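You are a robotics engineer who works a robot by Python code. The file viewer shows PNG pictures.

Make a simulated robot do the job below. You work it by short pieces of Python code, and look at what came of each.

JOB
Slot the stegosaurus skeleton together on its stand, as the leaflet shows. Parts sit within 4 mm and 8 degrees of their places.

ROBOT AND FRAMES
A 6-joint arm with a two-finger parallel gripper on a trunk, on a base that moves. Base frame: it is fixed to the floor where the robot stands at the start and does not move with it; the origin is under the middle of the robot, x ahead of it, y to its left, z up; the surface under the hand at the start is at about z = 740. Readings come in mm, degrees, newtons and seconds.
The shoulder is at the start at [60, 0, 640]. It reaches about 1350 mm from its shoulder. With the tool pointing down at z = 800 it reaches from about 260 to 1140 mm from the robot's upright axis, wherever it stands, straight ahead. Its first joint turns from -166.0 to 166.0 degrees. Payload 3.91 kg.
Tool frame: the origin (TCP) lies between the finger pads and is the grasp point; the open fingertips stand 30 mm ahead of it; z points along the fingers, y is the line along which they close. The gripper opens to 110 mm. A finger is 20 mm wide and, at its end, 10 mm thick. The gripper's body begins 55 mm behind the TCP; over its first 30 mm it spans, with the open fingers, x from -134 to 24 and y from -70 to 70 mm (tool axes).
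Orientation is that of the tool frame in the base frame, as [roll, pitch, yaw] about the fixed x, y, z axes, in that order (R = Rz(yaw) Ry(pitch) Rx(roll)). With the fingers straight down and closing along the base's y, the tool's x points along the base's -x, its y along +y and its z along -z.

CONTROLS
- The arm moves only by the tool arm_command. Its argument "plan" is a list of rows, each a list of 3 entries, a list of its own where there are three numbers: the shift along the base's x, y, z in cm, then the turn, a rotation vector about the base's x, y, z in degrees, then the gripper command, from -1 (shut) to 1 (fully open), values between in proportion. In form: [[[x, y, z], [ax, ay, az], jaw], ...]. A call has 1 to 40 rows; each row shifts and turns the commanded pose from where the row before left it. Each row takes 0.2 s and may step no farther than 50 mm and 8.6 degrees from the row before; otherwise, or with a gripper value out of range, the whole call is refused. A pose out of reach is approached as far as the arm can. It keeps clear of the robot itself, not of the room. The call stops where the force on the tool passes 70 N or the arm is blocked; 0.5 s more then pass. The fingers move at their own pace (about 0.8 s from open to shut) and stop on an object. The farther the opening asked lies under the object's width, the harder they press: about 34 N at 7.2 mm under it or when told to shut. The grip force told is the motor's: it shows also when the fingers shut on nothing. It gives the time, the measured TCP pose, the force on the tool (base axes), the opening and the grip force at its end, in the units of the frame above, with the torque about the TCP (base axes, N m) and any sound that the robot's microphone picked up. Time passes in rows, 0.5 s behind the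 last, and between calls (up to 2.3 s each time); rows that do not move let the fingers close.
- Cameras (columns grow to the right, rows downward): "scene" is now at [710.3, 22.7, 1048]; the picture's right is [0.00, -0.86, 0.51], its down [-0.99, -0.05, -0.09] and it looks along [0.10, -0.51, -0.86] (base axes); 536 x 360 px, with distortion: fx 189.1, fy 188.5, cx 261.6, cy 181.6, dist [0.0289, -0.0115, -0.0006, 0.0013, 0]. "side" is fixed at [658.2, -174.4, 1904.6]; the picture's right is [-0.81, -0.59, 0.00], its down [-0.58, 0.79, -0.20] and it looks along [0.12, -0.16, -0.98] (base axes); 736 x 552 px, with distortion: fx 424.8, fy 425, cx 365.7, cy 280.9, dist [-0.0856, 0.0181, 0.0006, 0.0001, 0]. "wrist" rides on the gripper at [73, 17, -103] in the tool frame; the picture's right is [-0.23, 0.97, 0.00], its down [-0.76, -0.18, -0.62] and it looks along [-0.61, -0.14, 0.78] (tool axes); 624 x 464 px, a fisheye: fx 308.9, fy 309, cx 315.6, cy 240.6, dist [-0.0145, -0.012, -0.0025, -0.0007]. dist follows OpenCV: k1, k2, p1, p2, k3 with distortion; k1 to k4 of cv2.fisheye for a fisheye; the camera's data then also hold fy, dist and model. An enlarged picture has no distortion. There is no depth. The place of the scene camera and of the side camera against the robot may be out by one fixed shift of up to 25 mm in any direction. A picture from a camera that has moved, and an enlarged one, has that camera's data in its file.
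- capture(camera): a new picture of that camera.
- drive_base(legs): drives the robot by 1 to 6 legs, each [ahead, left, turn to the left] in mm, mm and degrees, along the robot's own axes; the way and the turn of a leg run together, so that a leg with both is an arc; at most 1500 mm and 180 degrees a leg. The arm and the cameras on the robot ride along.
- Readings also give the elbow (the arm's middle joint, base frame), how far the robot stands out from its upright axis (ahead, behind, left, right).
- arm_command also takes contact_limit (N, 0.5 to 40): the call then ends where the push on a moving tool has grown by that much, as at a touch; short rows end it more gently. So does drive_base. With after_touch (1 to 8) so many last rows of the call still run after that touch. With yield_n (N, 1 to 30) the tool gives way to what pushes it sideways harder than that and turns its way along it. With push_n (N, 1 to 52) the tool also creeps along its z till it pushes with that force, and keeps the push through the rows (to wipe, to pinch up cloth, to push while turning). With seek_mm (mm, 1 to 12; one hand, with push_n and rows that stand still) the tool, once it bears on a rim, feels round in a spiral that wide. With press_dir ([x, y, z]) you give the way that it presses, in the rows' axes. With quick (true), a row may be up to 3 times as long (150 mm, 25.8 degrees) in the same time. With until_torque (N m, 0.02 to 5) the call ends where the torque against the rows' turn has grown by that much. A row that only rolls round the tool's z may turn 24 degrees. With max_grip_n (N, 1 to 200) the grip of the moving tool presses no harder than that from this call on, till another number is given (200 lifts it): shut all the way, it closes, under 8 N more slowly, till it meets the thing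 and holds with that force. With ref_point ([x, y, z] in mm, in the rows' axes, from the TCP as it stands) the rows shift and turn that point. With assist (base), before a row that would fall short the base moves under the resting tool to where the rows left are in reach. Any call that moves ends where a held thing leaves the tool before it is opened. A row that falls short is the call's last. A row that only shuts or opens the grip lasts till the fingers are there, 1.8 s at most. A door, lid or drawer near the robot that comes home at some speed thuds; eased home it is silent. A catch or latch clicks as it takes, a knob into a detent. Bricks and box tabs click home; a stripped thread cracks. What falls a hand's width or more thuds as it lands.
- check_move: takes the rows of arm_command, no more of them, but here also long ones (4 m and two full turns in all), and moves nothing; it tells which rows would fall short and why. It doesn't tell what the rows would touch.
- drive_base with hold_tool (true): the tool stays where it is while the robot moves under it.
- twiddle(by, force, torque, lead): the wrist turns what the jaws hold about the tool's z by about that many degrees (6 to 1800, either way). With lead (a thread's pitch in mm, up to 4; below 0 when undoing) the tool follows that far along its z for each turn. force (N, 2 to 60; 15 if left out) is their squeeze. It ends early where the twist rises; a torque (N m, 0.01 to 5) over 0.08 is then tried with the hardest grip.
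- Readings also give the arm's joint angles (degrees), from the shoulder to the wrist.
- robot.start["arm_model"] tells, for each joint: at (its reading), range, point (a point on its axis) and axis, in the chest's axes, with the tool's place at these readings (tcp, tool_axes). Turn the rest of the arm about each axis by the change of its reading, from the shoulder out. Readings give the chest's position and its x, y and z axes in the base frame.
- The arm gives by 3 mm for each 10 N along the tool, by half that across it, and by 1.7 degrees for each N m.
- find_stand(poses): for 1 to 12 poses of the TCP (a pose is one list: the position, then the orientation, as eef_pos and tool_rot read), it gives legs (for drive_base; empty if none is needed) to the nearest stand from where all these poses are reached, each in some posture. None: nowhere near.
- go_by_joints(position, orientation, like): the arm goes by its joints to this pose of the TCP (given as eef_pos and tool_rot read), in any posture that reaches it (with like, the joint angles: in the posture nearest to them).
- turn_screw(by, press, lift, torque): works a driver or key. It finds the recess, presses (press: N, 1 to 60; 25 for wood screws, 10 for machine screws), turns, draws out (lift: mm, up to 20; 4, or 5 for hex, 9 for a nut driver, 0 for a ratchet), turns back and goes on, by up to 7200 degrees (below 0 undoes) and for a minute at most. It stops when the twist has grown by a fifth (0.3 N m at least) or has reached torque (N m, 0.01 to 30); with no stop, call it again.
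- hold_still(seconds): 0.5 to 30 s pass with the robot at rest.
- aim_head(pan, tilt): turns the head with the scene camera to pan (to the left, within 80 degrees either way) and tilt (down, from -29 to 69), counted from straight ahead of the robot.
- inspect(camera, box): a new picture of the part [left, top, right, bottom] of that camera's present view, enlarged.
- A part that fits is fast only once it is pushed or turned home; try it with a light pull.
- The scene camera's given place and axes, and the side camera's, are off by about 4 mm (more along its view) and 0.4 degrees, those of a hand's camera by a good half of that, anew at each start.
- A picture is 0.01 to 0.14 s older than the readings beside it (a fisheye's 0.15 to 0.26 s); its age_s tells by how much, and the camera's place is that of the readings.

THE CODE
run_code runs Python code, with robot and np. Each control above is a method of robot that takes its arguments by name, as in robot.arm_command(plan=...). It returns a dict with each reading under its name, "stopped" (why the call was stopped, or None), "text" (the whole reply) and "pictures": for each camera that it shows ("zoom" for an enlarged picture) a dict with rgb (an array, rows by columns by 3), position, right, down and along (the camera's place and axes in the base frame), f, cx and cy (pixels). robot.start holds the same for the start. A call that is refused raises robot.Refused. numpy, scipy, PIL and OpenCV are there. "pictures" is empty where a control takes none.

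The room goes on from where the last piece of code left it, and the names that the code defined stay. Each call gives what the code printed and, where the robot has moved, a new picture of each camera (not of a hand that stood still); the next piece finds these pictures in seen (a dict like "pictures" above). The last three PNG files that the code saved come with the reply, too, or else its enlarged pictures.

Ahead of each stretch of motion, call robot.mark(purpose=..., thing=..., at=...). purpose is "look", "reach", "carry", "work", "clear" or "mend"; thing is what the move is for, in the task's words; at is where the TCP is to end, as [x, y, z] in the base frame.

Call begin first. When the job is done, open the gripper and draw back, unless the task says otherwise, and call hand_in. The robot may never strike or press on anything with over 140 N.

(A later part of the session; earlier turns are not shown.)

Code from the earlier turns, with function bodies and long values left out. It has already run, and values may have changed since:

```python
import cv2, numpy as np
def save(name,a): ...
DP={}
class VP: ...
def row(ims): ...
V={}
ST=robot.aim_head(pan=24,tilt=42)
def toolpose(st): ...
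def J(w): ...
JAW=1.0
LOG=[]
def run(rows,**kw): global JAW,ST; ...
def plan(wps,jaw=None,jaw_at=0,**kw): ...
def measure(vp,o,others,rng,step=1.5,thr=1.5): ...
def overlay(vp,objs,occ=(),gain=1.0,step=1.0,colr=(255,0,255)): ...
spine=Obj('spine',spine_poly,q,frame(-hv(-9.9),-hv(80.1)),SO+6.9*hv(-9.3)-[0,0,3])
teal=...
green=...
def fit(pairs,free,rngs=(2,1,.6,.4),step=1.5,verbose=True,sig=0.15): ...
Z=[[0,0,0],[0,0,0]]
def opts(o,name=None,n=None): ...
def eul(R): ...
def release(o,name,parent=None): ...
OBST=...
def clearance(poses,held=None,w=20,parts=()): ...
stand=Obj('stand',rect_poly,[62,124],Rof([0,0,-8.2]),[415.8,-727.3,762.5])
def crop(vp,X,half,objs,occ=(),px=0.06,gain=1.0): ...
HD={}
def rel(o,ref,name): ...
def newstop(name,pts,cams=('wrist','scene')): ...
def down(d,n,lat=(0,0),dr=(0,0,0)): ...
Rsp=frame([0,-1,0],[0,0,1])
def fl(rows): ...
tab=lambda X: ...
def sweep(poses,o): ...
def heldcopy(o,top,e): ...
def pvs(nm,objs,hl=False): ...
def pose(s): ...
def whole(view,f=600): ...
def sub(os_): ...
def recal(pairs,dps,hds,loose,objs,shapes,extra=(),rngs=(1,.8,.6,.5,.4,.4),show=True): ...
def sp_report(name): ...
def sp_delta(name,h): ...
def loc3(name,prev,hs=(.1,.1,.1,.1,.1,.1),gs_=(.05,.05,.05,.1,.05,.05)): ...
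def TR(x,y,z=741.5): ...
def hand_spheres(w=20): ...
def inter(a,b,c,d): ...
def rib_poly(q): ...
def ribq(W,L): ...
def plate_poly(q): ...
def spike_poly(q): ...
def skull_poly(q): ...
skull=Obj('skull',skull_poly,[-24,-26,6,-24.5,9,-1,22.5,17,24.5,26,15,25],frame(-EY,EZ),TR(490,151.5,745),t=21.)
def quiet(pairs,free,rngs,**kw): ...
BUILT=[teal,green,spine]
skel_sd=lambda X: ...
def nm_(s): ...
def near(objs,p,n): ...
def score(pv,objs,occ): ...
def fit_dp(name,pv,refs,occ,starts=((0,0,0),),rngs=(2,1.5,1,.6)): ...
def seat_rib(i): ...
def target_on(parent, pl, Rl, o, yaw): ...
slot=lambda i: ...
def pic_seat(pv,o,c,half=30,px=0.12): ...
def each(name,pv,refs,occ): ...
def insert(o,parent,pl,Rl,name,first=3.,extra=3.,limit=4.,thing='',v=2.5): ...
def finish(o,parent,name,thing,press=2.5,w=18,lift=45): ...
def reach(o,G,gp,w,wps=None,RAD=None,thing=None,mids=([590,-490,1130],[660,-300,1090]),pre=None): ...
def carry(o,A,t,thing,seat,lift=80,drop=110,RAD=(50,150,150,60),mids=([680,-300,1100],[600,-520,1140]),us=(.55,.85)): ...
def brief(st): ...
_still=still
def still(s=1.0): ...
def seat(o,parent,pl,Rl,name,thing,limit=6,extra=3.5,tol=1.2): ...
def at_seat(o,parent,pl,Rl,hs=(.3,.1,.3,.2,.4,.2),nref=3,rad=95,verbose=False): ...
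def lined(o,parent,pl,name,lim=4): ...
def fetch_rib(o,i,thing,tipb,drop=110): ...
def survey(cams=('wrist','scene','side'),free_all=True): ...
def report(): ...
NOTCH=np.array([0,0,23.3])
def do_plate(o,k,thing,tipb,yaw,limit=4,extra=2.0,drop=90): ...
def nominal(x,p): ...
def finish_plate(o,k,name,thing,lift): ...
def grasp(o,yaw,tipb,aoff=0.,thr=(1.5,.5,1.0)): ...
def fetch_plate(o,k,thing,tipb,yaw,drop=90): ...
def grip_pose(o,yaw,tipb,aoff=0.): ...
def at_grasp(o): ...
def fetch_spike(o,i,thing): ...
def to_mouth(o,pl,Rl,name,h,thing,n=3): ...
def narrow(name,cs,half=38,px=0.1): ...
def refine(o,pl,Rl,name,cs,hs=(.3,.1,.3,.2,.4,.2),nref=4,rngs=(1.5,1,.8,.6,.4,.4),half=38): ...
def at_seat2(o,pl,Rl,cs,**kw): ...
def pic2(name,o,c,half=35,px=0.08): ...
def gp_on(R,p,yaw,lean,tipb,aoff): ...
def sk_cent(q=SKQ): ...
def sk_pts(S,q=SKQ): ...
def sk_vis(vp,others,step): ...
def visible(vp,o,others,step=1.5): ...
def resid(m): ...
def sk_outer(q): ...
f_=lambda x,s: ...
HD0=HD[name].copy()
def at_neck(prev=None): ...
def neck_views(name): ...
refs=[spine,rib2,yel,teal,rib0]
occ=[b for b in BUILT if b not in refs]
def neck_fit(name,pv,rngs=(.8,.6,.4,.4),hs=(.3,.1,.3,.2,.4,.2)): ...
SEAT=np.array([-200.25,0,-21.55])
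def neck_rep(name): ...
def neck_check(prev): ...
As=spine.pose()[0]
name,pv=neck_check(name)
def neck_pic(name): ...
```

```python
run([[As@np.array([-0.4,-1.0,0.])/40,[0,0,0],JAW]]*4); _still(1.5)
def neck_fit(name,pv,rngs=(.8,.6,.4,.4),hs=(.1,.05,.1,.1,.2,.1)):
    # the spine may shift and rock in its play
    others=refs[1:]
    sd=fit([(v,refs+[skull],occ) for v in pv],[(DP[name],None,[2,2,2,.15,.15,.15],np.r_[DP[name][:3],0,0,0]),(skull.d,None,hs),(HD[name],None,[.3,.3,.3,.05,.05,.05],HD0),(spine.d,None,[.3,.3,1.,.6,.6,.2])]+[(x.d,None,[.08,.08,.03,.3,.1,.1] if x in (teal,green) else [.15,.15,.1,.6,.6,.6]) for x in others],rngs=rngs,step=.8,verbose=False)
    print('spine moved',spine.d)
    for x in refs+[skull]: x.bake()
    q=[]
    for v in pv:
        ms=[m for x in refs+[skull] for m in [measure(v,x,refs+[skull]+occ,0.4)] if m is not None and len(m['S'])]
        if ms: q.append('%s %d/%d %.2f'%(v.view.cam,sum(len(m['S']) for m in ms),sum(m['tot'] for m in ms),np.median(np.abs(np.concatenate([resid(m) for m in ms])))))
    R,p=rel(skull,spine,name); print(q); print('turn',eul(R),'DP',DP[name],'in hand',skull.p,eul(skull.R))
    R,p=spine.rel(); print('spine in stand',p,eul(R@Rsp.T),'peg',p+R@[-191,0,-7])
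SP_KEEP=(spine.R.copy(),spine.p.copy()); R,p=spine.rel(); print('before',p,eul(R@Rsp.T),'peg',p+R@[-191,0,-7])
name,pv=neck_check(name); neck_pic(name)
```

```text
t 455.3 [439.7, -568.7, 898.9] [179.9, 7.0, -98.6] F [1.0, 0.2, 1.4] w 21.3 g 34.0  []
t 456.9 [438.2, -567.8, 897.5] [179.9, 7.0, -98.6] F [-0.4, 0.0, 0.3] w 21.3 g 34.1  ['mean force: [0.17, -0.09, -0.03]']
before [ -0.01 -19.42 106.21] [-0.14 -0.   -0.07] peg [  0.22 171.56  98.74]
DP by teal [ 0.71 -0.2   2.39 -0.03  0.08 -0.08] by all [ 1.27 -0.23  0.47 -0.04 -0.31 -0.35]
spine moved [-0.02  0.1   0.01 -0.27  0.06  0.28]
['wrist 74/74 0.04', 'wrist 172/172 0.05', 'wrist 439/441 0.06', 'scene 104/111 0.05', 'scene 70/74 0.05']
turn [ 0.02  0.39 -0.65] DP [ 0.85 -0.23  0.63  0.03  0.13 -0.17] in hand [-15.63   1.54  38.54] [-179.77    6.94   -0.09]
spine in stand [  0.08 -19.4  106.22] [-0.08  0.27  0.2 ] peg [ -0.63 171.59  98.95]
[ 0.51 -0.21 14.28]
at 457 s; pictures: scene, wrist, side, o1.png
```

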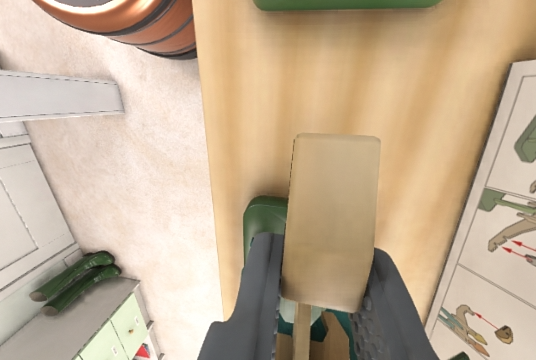

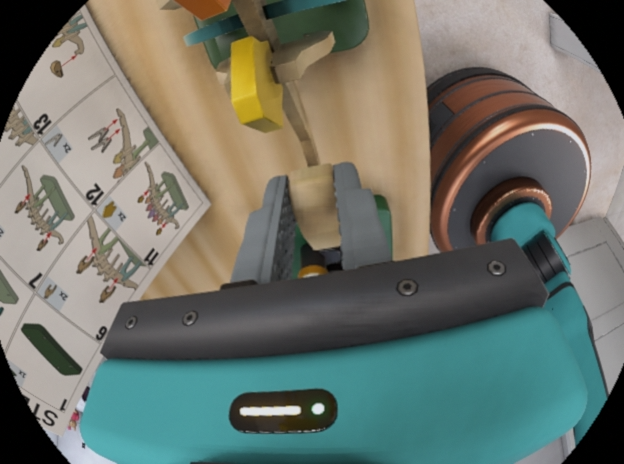

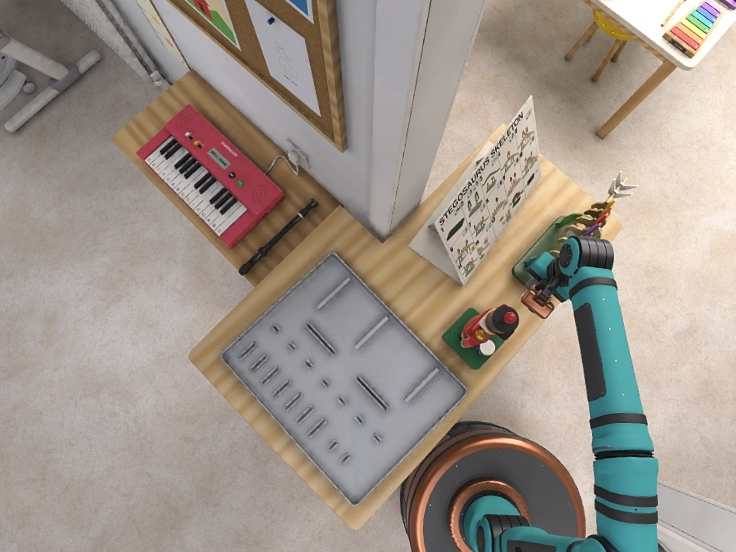

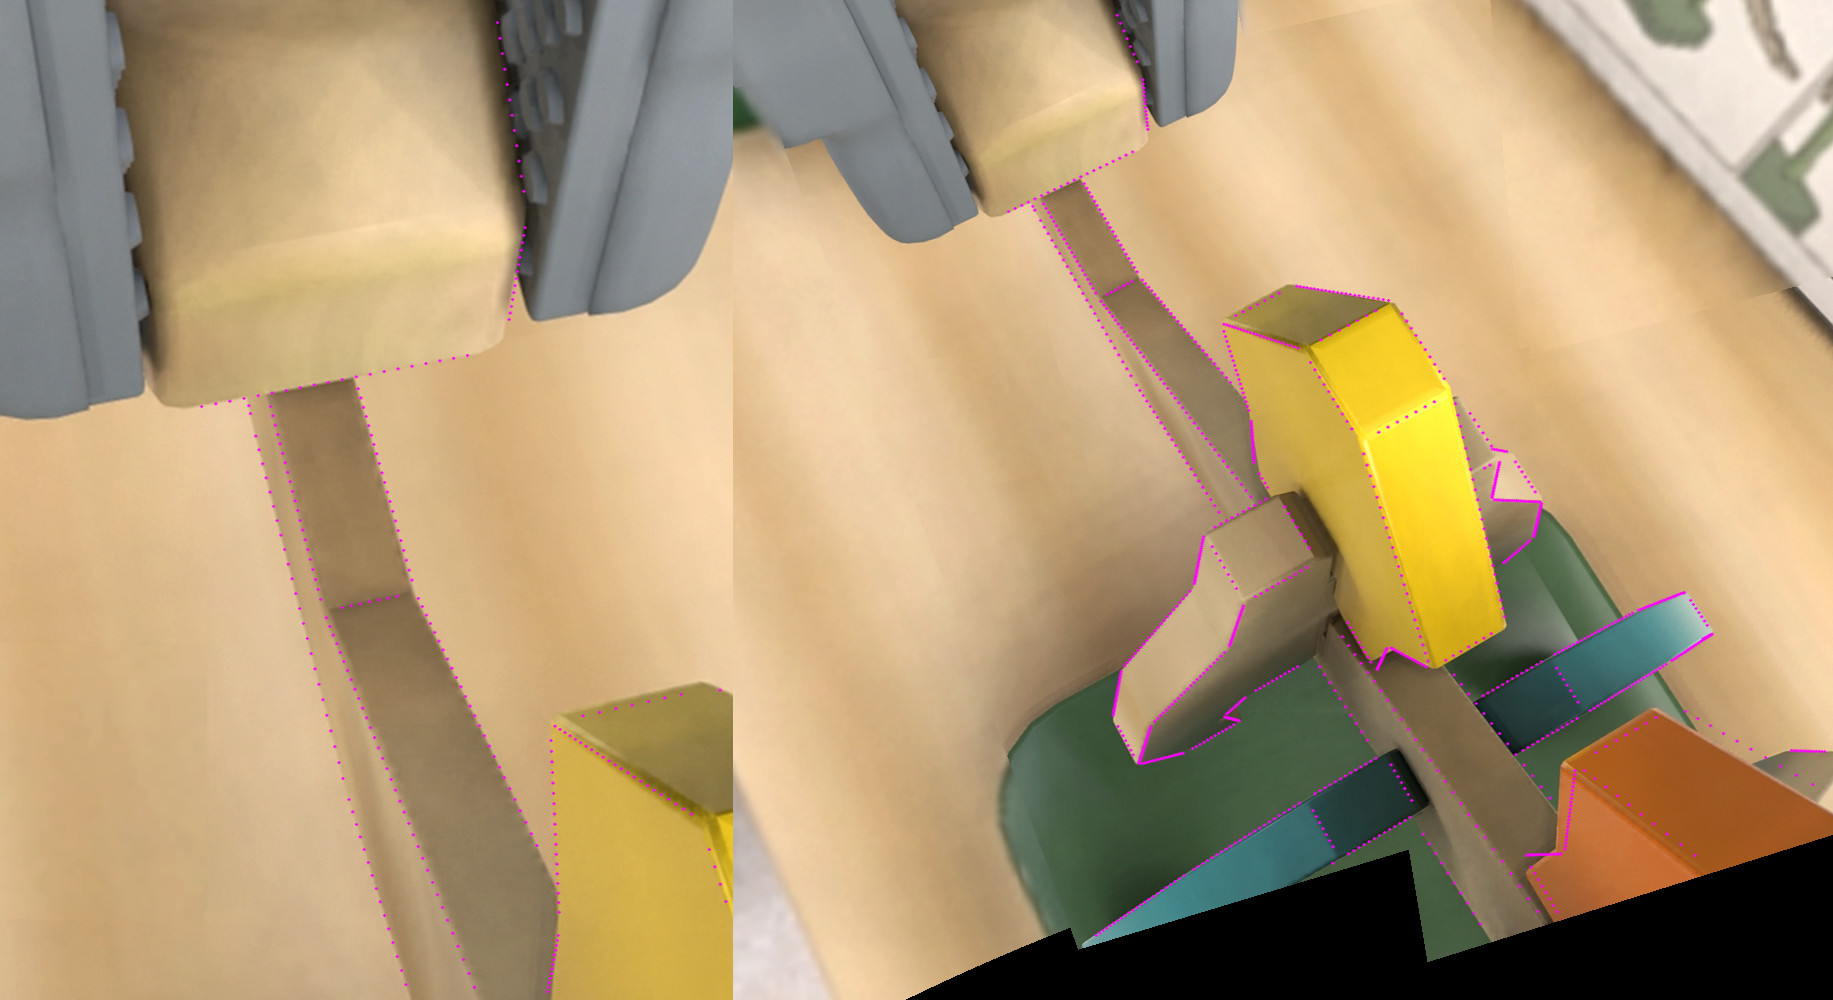

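```python
robot.mark(purpose='work',thing='skull',at=[float(a) for a in np.array(ST['eef_pos'])+[0,0,-14.]])
lat=As@np.array([-0.3,0.5,0])
run(down(2.,1)+down(10.8,5,lat),contact_limit=2.2); _still(1.2)
name,pv=neck_check(name); neck_pic(name)
```

```text
t 458.6 [439.0, -568.0, 887.1] [179.8, 7.0, -98.6] F [0.2, 0.0, -0.4] w 21.3 g 34.0  []
t 459.8 [439.0, -568.1, 887.1] [179.9, 7.0, -98.6] F [0.8, 0.3, 0.3] w 21.3 g 33.7  ['mean force: [0.06, 0.12, -0.17]']
DP by teal [ 1.29 -0.43 -0.    0.    0.05 -0.14] by all [ 1.24 -0.44  0.07  0.04  0.02 -0.17]
spine moved [-0.05  0.09  0.    0.04  0.05  0.05]
['wrist 86/86 0.03', 'wrist 165/165 0.04', 'wrist 391/401 0.06', 'scene 102/112 0.06', 'scene 61/71 0.04']
turn [ 0.09  0.29 -0.66] DP [ 1.23 -0.43  0.24  0.04  0.05 -0.18] in hand [-15.63   1.54  38.52] [-179.78    6.97   -0.08]
spine in stand [  0.17 -19.34 106.22] [-0.03  0.23  0.26] peg [ -0.71 171.65  99.12]
[ 0.36 -0.11  1.88]
at 460 s; pictures: scene, wrist, side, o1.png
```

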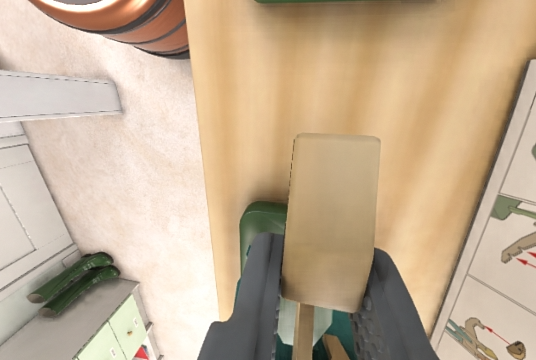

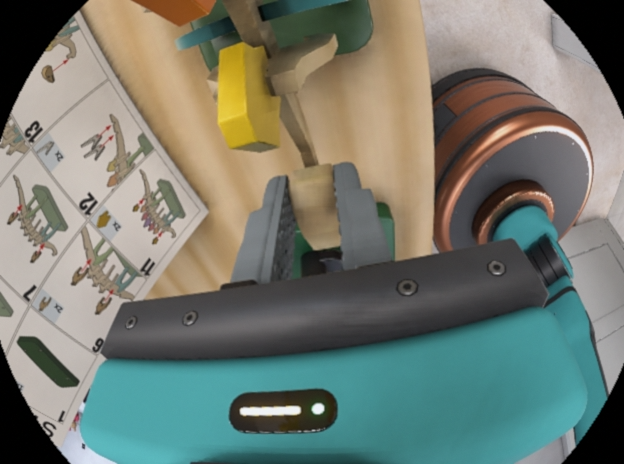

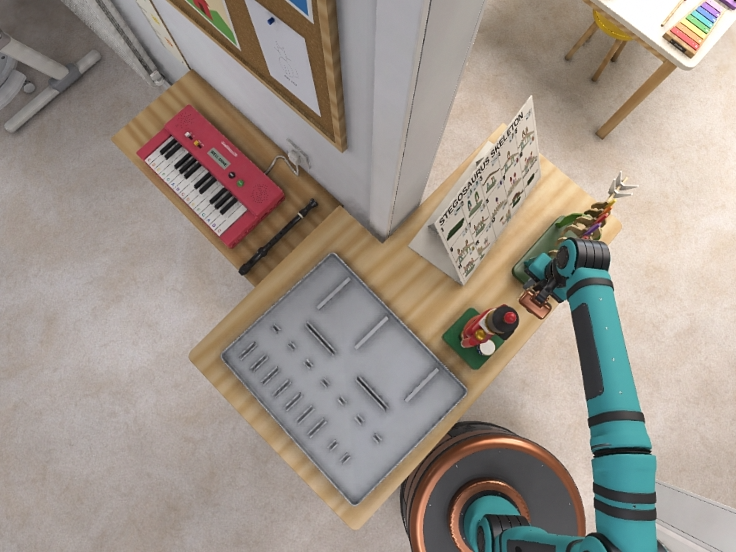

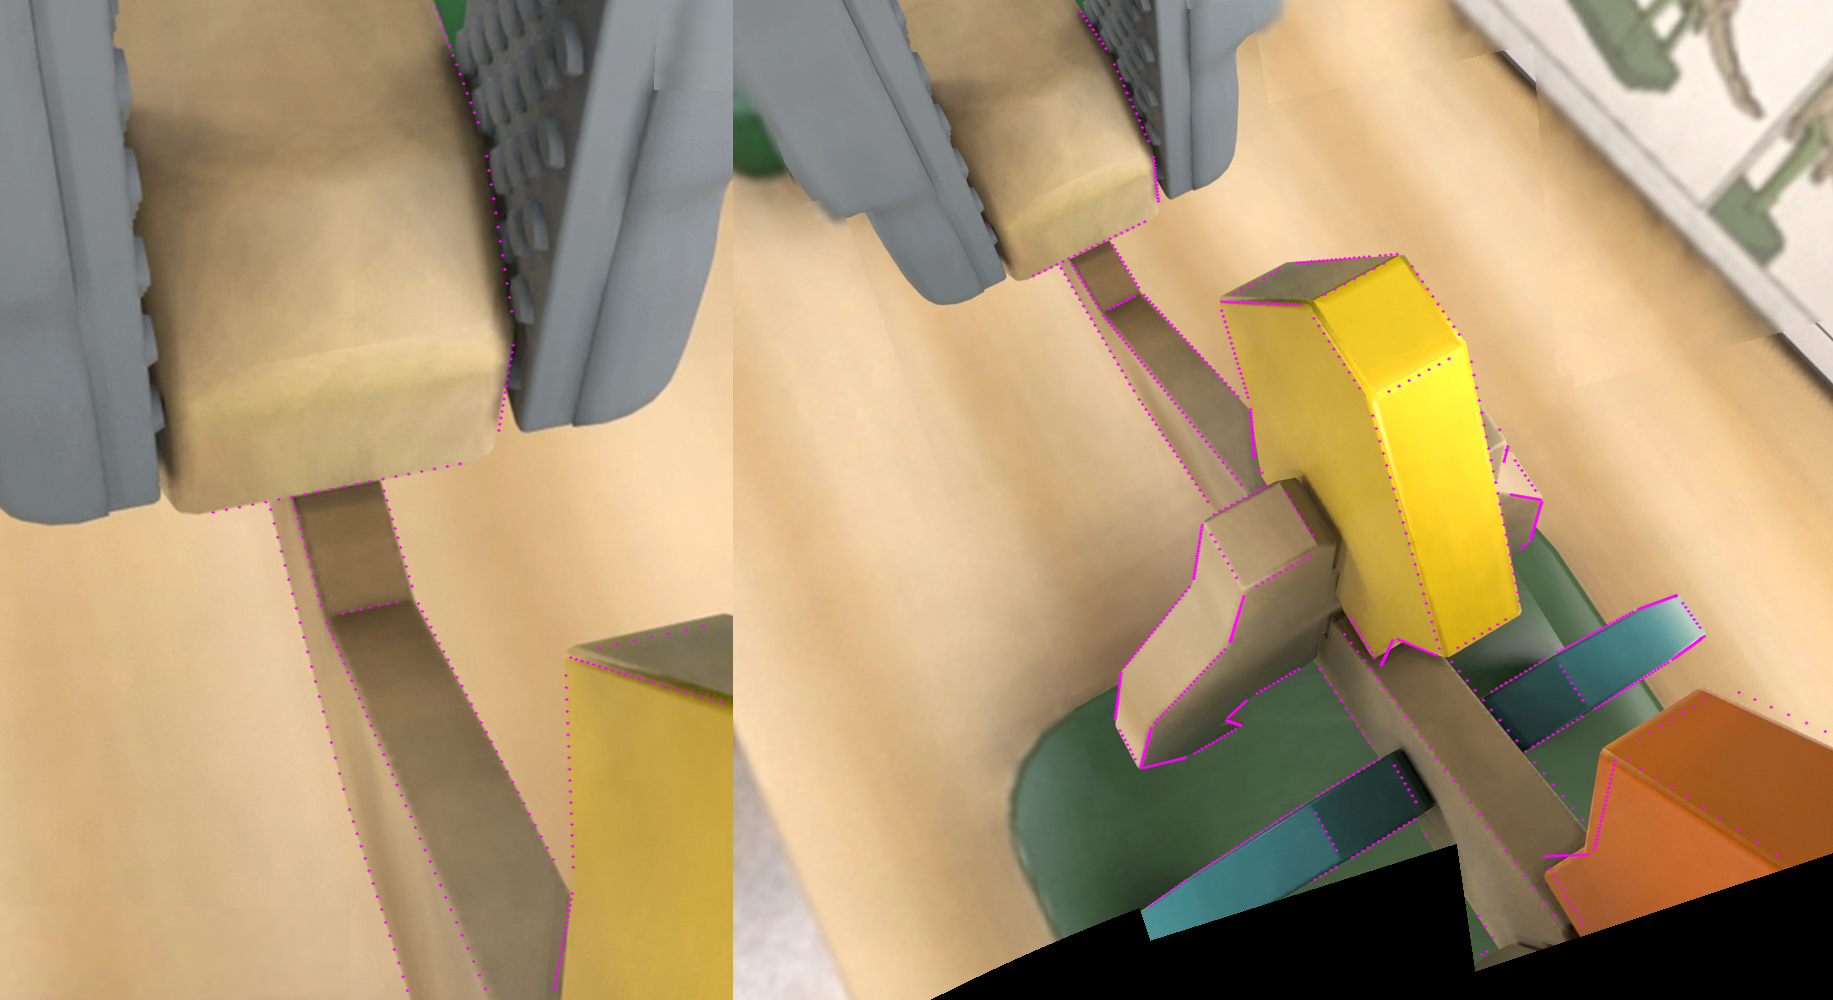

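```python
run(down(2.3,2)+[Z+[JAW]]*3)
print(ST.get('mean force'))
release(skull,name,spine); skull.p[2]=SEAT[2]; BUILT.append(skull)
R0,p0=toolpose(ST); end=np.array([290,-640,1020.])
RAD=[30,60]; wps=[(R0,p0+[0,0,75]),(R0,np.array([370,-590,1000.])),(R0,end)]
jaw0=JAW; JAW=J(36); rows,poses=plan(wps,rad=RAD,a1=7); JAW=jaw0
cl=[clearance([ps],None,36,parts=[b for b in BUILT if b is not skull and b is not spine])[0] for ps in poses]
nut=[c['nut'][0] for c in cl]; bl=[min(v[0] for k,v in c.items() if k not in OBST) for c in cl]; print(nut,bl); print(np.array([p for R,p in poses]).round().tolist())
assert min(nut)>=3 and min(bl)>=10
rows=[Z+[J(36)]]+rows
assert 'every row' in robot.check_move(plan=fl(rows))['text']
robot.mark(purpose='clear',thing='skull',at=[float(a) for a in end]); run(rows); still()
```

```text
t 460.8 [439.2, -568.4, 884.3] [179.9, 7.0, -98.6] F [1.1, 0.5, 3.0] w 21.3 g 33.4  ['mean force: [0.23, 0.03, 2.1]']
[0.23, 0.03, 2.1]
[8, 8, 18, 48, 81, 111, 136, 155, 167, 174] [24, 41, 43, 42, 52, 71, 82, 94, 102, 106]
[[439.0, -568.0, 895.0], [439.0, -568.0, 918.0], [435.0, -570.0, 951.0], [405.0, -579.0, 980.0], [372.0, -592.0, 996.0], [344.0, -607.0, 1006.0], [322.0, -620.0, 1012.0], [306.0, -630.0, 1016.0], [295.0, -637.0, 1019.0], [290.0, -640.0, 1020.0]]
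t 463.7 [290.6, -637.2, 1019.4] [179.8, 7.2, -98.5] F [-0.1, -1.4, -0.7] w 36.3 g 0.1  []
t 464.7 [290.8, -637.3, 1018.9] [179.7, 7.1, -98.5] F [0.0, -0.3, -0.5] w 36.3 g 0.2  ['mean force: [-0.28, -0.08, 0.21]']
at 465 s; pictures: scene, wrist, side
```

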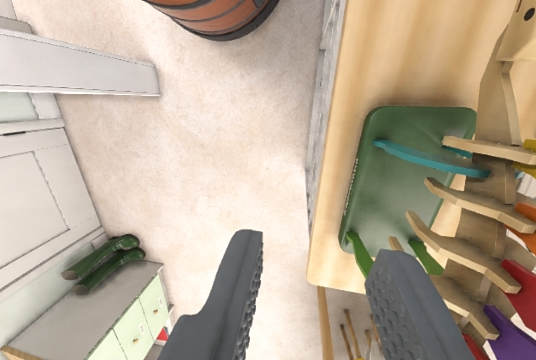

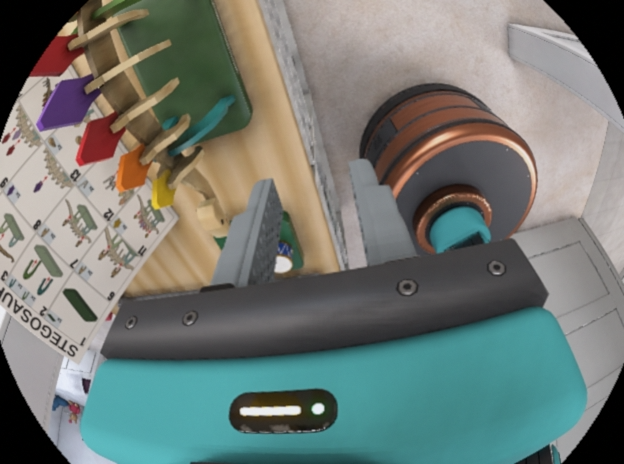

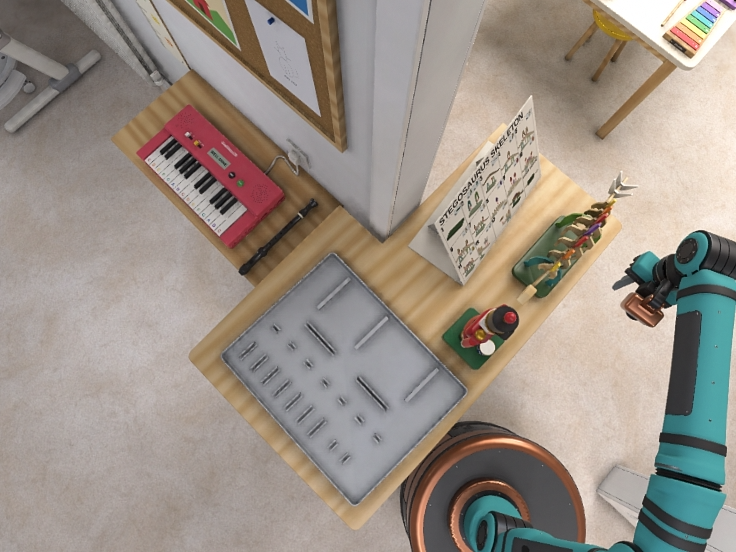

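```python
name=nm_('v'); P=np.concatenate([opts(x) for x in BUILT]); newstop(name,P,cams=('wrist','scene','side')); HD[name][:]=HD0; FIN=name
cs=[spine.W([-195,0,-10]),spine.W([-110,0,10]),spine.W([-30,0,50]),spine.W([50,0,50]),teal.W([0,0,25]),green.W([0,0,25])]
pvn=narrow(name,cs,half=48,px=0.14)
pvs=[VP(V[name]['side'],spine.W([a,0,0]),(85,70),0.3,up=(1,0,0)) for a in (-150,20,190)]
fit_dp(name,pvn,[teal,green,spine],[b for b in BUILT if b not in (teal,green,spine)],starts=[np.array([x,y,0.]) for x in (-2,0,2) for y in (-2,0,2)]); print(DP[name])
free=[(DP[name],None,[2,2,2,.15,.15,.15],np.r_[DP[name][:3],0,0,0]),(HD[name],None,[.3,.3,.3,.05,.05,.05],HD0),(spine.d,None,[.3,.3,.7,.6,.5,.2])]+[(x.d,None,[.1,.1,.2,.3,.1,.1] if x in (teal,green) else [.3,.3,.7,1,1,1]) for x in BUILT if x is not spine]
quiet([(v,BUILT,[]) for v in pvn],free,rngs=(1.5,1,.6,.4),step=2.)
report(); print()
for x in BUILT:
    if x.parent is not None and x.parent is not spine and x.parent is not stand: print(x.name,'on',x.parent.name,x.p-NOTCH if np.size(NOTCH)==3 else x.p,eul(x.R))
print('skull',skull.p-SEAT,eul(skull.R)); print('legs',teal.p,green.p)
save('o1.png',row([crop(V[name]['wrist'],spine.W([-70,0,0]),(190,130),BUILT,px=0.22,gain=1.2)]))
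save('o2.png',crop(V[name]['side'],spine.W([10,0,0]),(270,150),BUILT,px=0.3,gain=1.0) if False else overlay(VP(V[name]['side'],spine.W([10,0,0]),(270,110),0.3,up=(1,0,0)),BUILT,step=4.))
```

```text
[ 2.03  1.34  0.63 -0.22  0.09 -0.15]
spine 0.15 0.14 0.13 0.10 0.09 0.06 | skull 0.07 0.09 | teal 0.10 0.07 0.07 0.06 0.04 | rib0 0.06 0.08 0.07 0.08 0.05 0.07 | rib2 0.09 0.13 0.06 0.09 | orange0 0.08 0.07 0.09 | yellow2 0.10 0.11 | rib4 0.09 0.05 | rib1 0.05 0.02 0.05 0.07 | purple5 0.10 0.17 | red1 0.06 0.15 | green 0.16 0.05 0.05 | rib6 0.06 0.03 | rib3 0.06 0.07 | rib5 0.03 | red3 0.10 | orange6 0.07 | 
spine [  0.02 -19.48 106.22] [-0.1  -0.16  0.16] [[-0.3, 0.1, -0.05], [0.2, -0.02, -0.08]] legs [-0.05  0.03 -0.03] [-0.05  0.03 -0.04]
rib4 3 [0.18 0.16 0.2 ] [-0.2   0.29 89.67] | rib1 2 [ 0.16 -0.11  0.21] [ -0.04  -0.24 -90.26] | rib6 4 [ 0.08 -0.13  0.13] [ -0.04  -0.17 -90.15] | rib0 1 [ 0.09 -0.09 -0.03] [ -0.1   -0.14 -90.2 ] | rib3 5 [ 0.28  0.08 -0.36] [  0.22   0.1  -90.  ] | rib2 0 [-0.03  0.03 -0.05] [ -0.09  -0.45 -90.33] | rib5 6 [ 0.23 -0.15  0.39] [ -0.73  -0.1  -90.44] | spike1 7 [ 0.17 -0.24  0.44] [ 0.31  0.02 90.34] | spike0 8 [-0.1  -0.01  0.76] [ 0.27 -0.1  90.17] | 
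purple5 on rib4 [-0.    0.07  0.16] [ -0.25   0.43 -90.47]
red1 on rib1 [0.08 0.07 0.09] [ -0.03   0.27 -90.51]
red3 on rib6 [-0.   -0.12  0.44] [ 0.2   0.26 90.11]
orange0 on rib0 [0.1  0.14 0.22] [  0.14   0.17 -90.2 ]
orange6 on rib3 [-0.07 -0.15  0.5 ] [-0.08  0.22 90.21]
yellow2 on rib2 [-0.24 -0.19  0.31] [  0.09   0.51 -90.53]
yellow4 on rib5 [ 0.02 -0.22  0.35] [ 0.24  0.79 89.43]
skull [0.31 0.05 0.38] [ 0.09  0.17 -0.74]
legs [  0.01  76.12 -10.82] [ -0.13 -76.22 -10.85]
at 465 s; pictures: o1.png, o2.png
```

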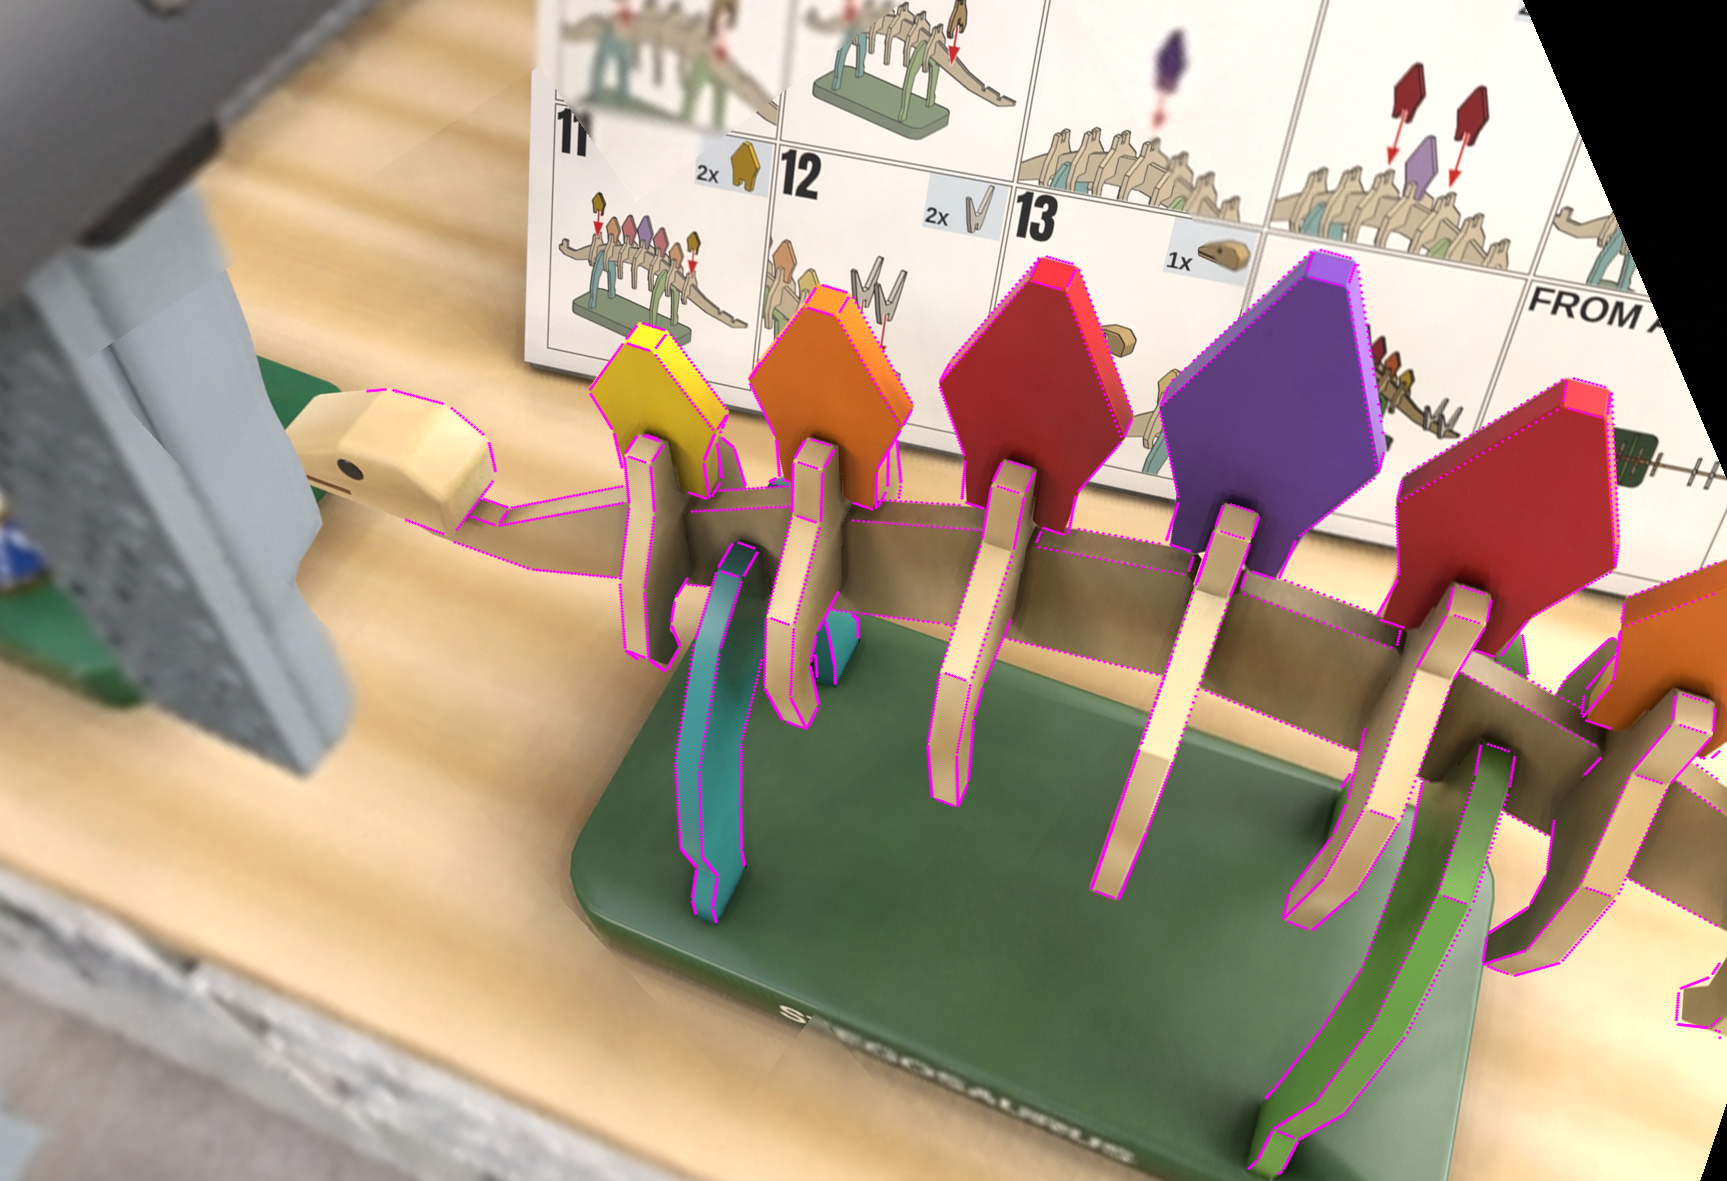

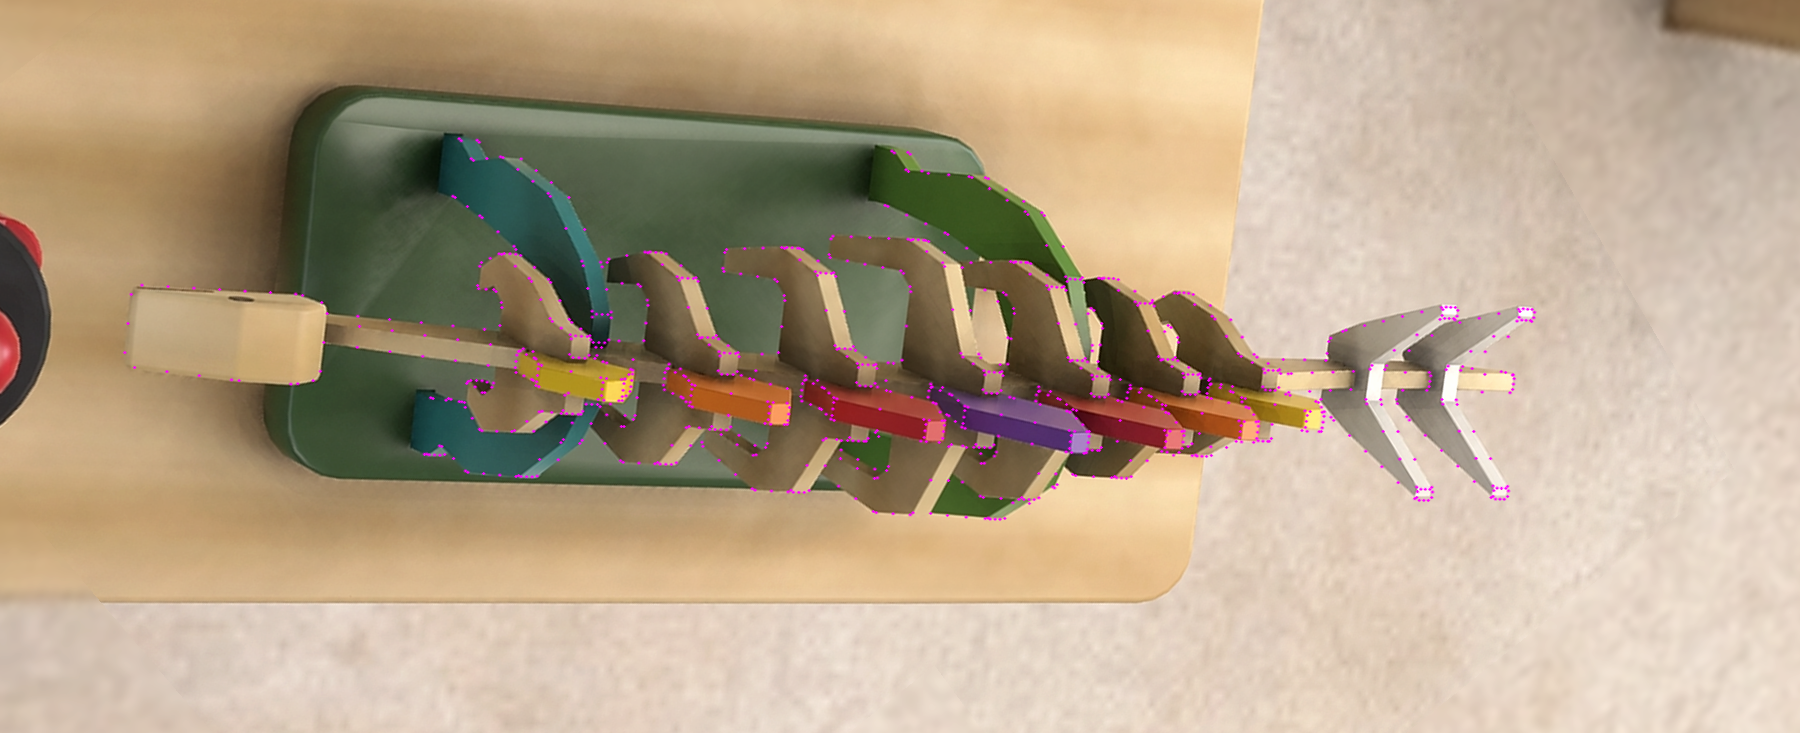

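```python
a=robot.start['pictures']['side']['rgb']; b=robot.capture(camera='side')['pictures']['side']['rgb']
d=np.clip(np.abs(a.astype(float)-b).mean(-1,keepdims=True)*3,0,255).repeat(3,-1)
cr=lambda x:cv2.resize(np.ascontiguousarray(x[60:552,100:660]).astype(np.uint8),None,fx=1.1,fy=1.1,interpolation=cv2.INTER_CUBIC)
save('o1.png',np.hstack([cr(a),cr(b),cr(d)]))
```

```text
at 465 s; pictures: o1.png
```

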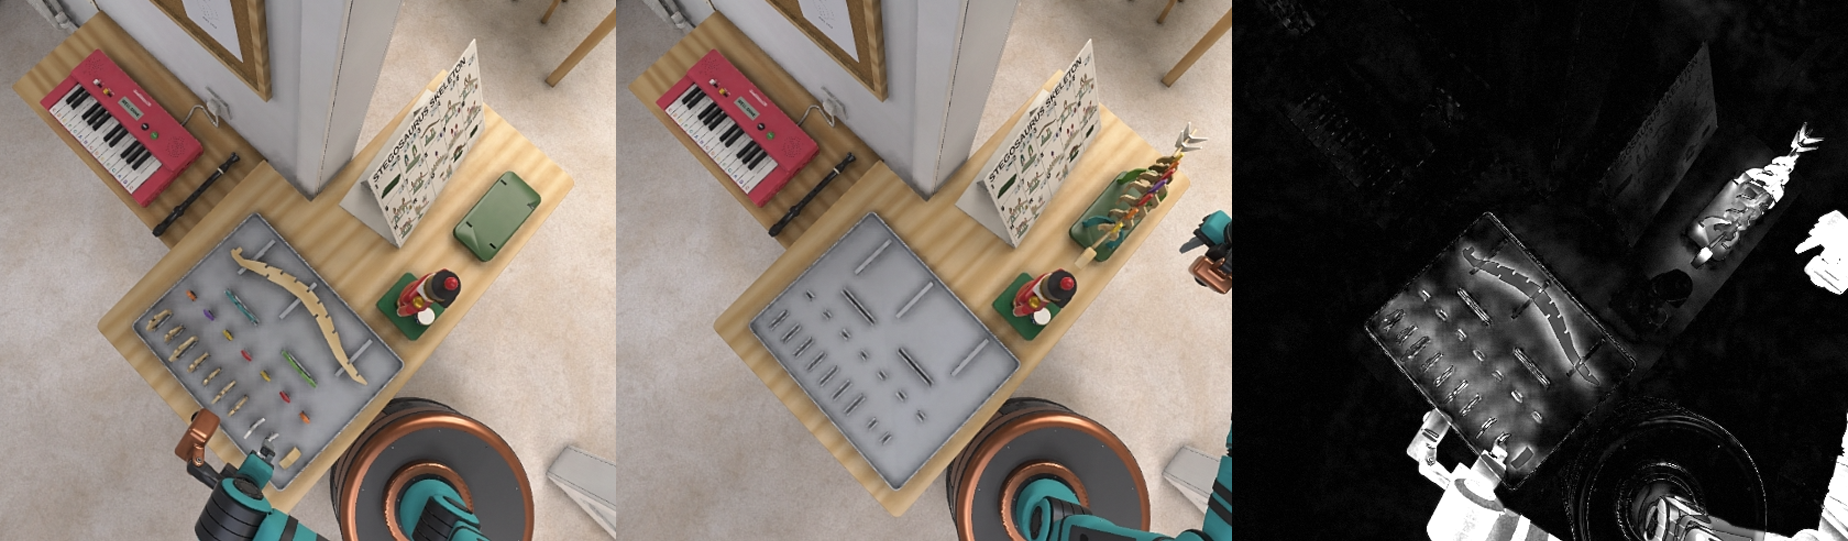

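Request:
hand_in()

```text
Handed in.
```

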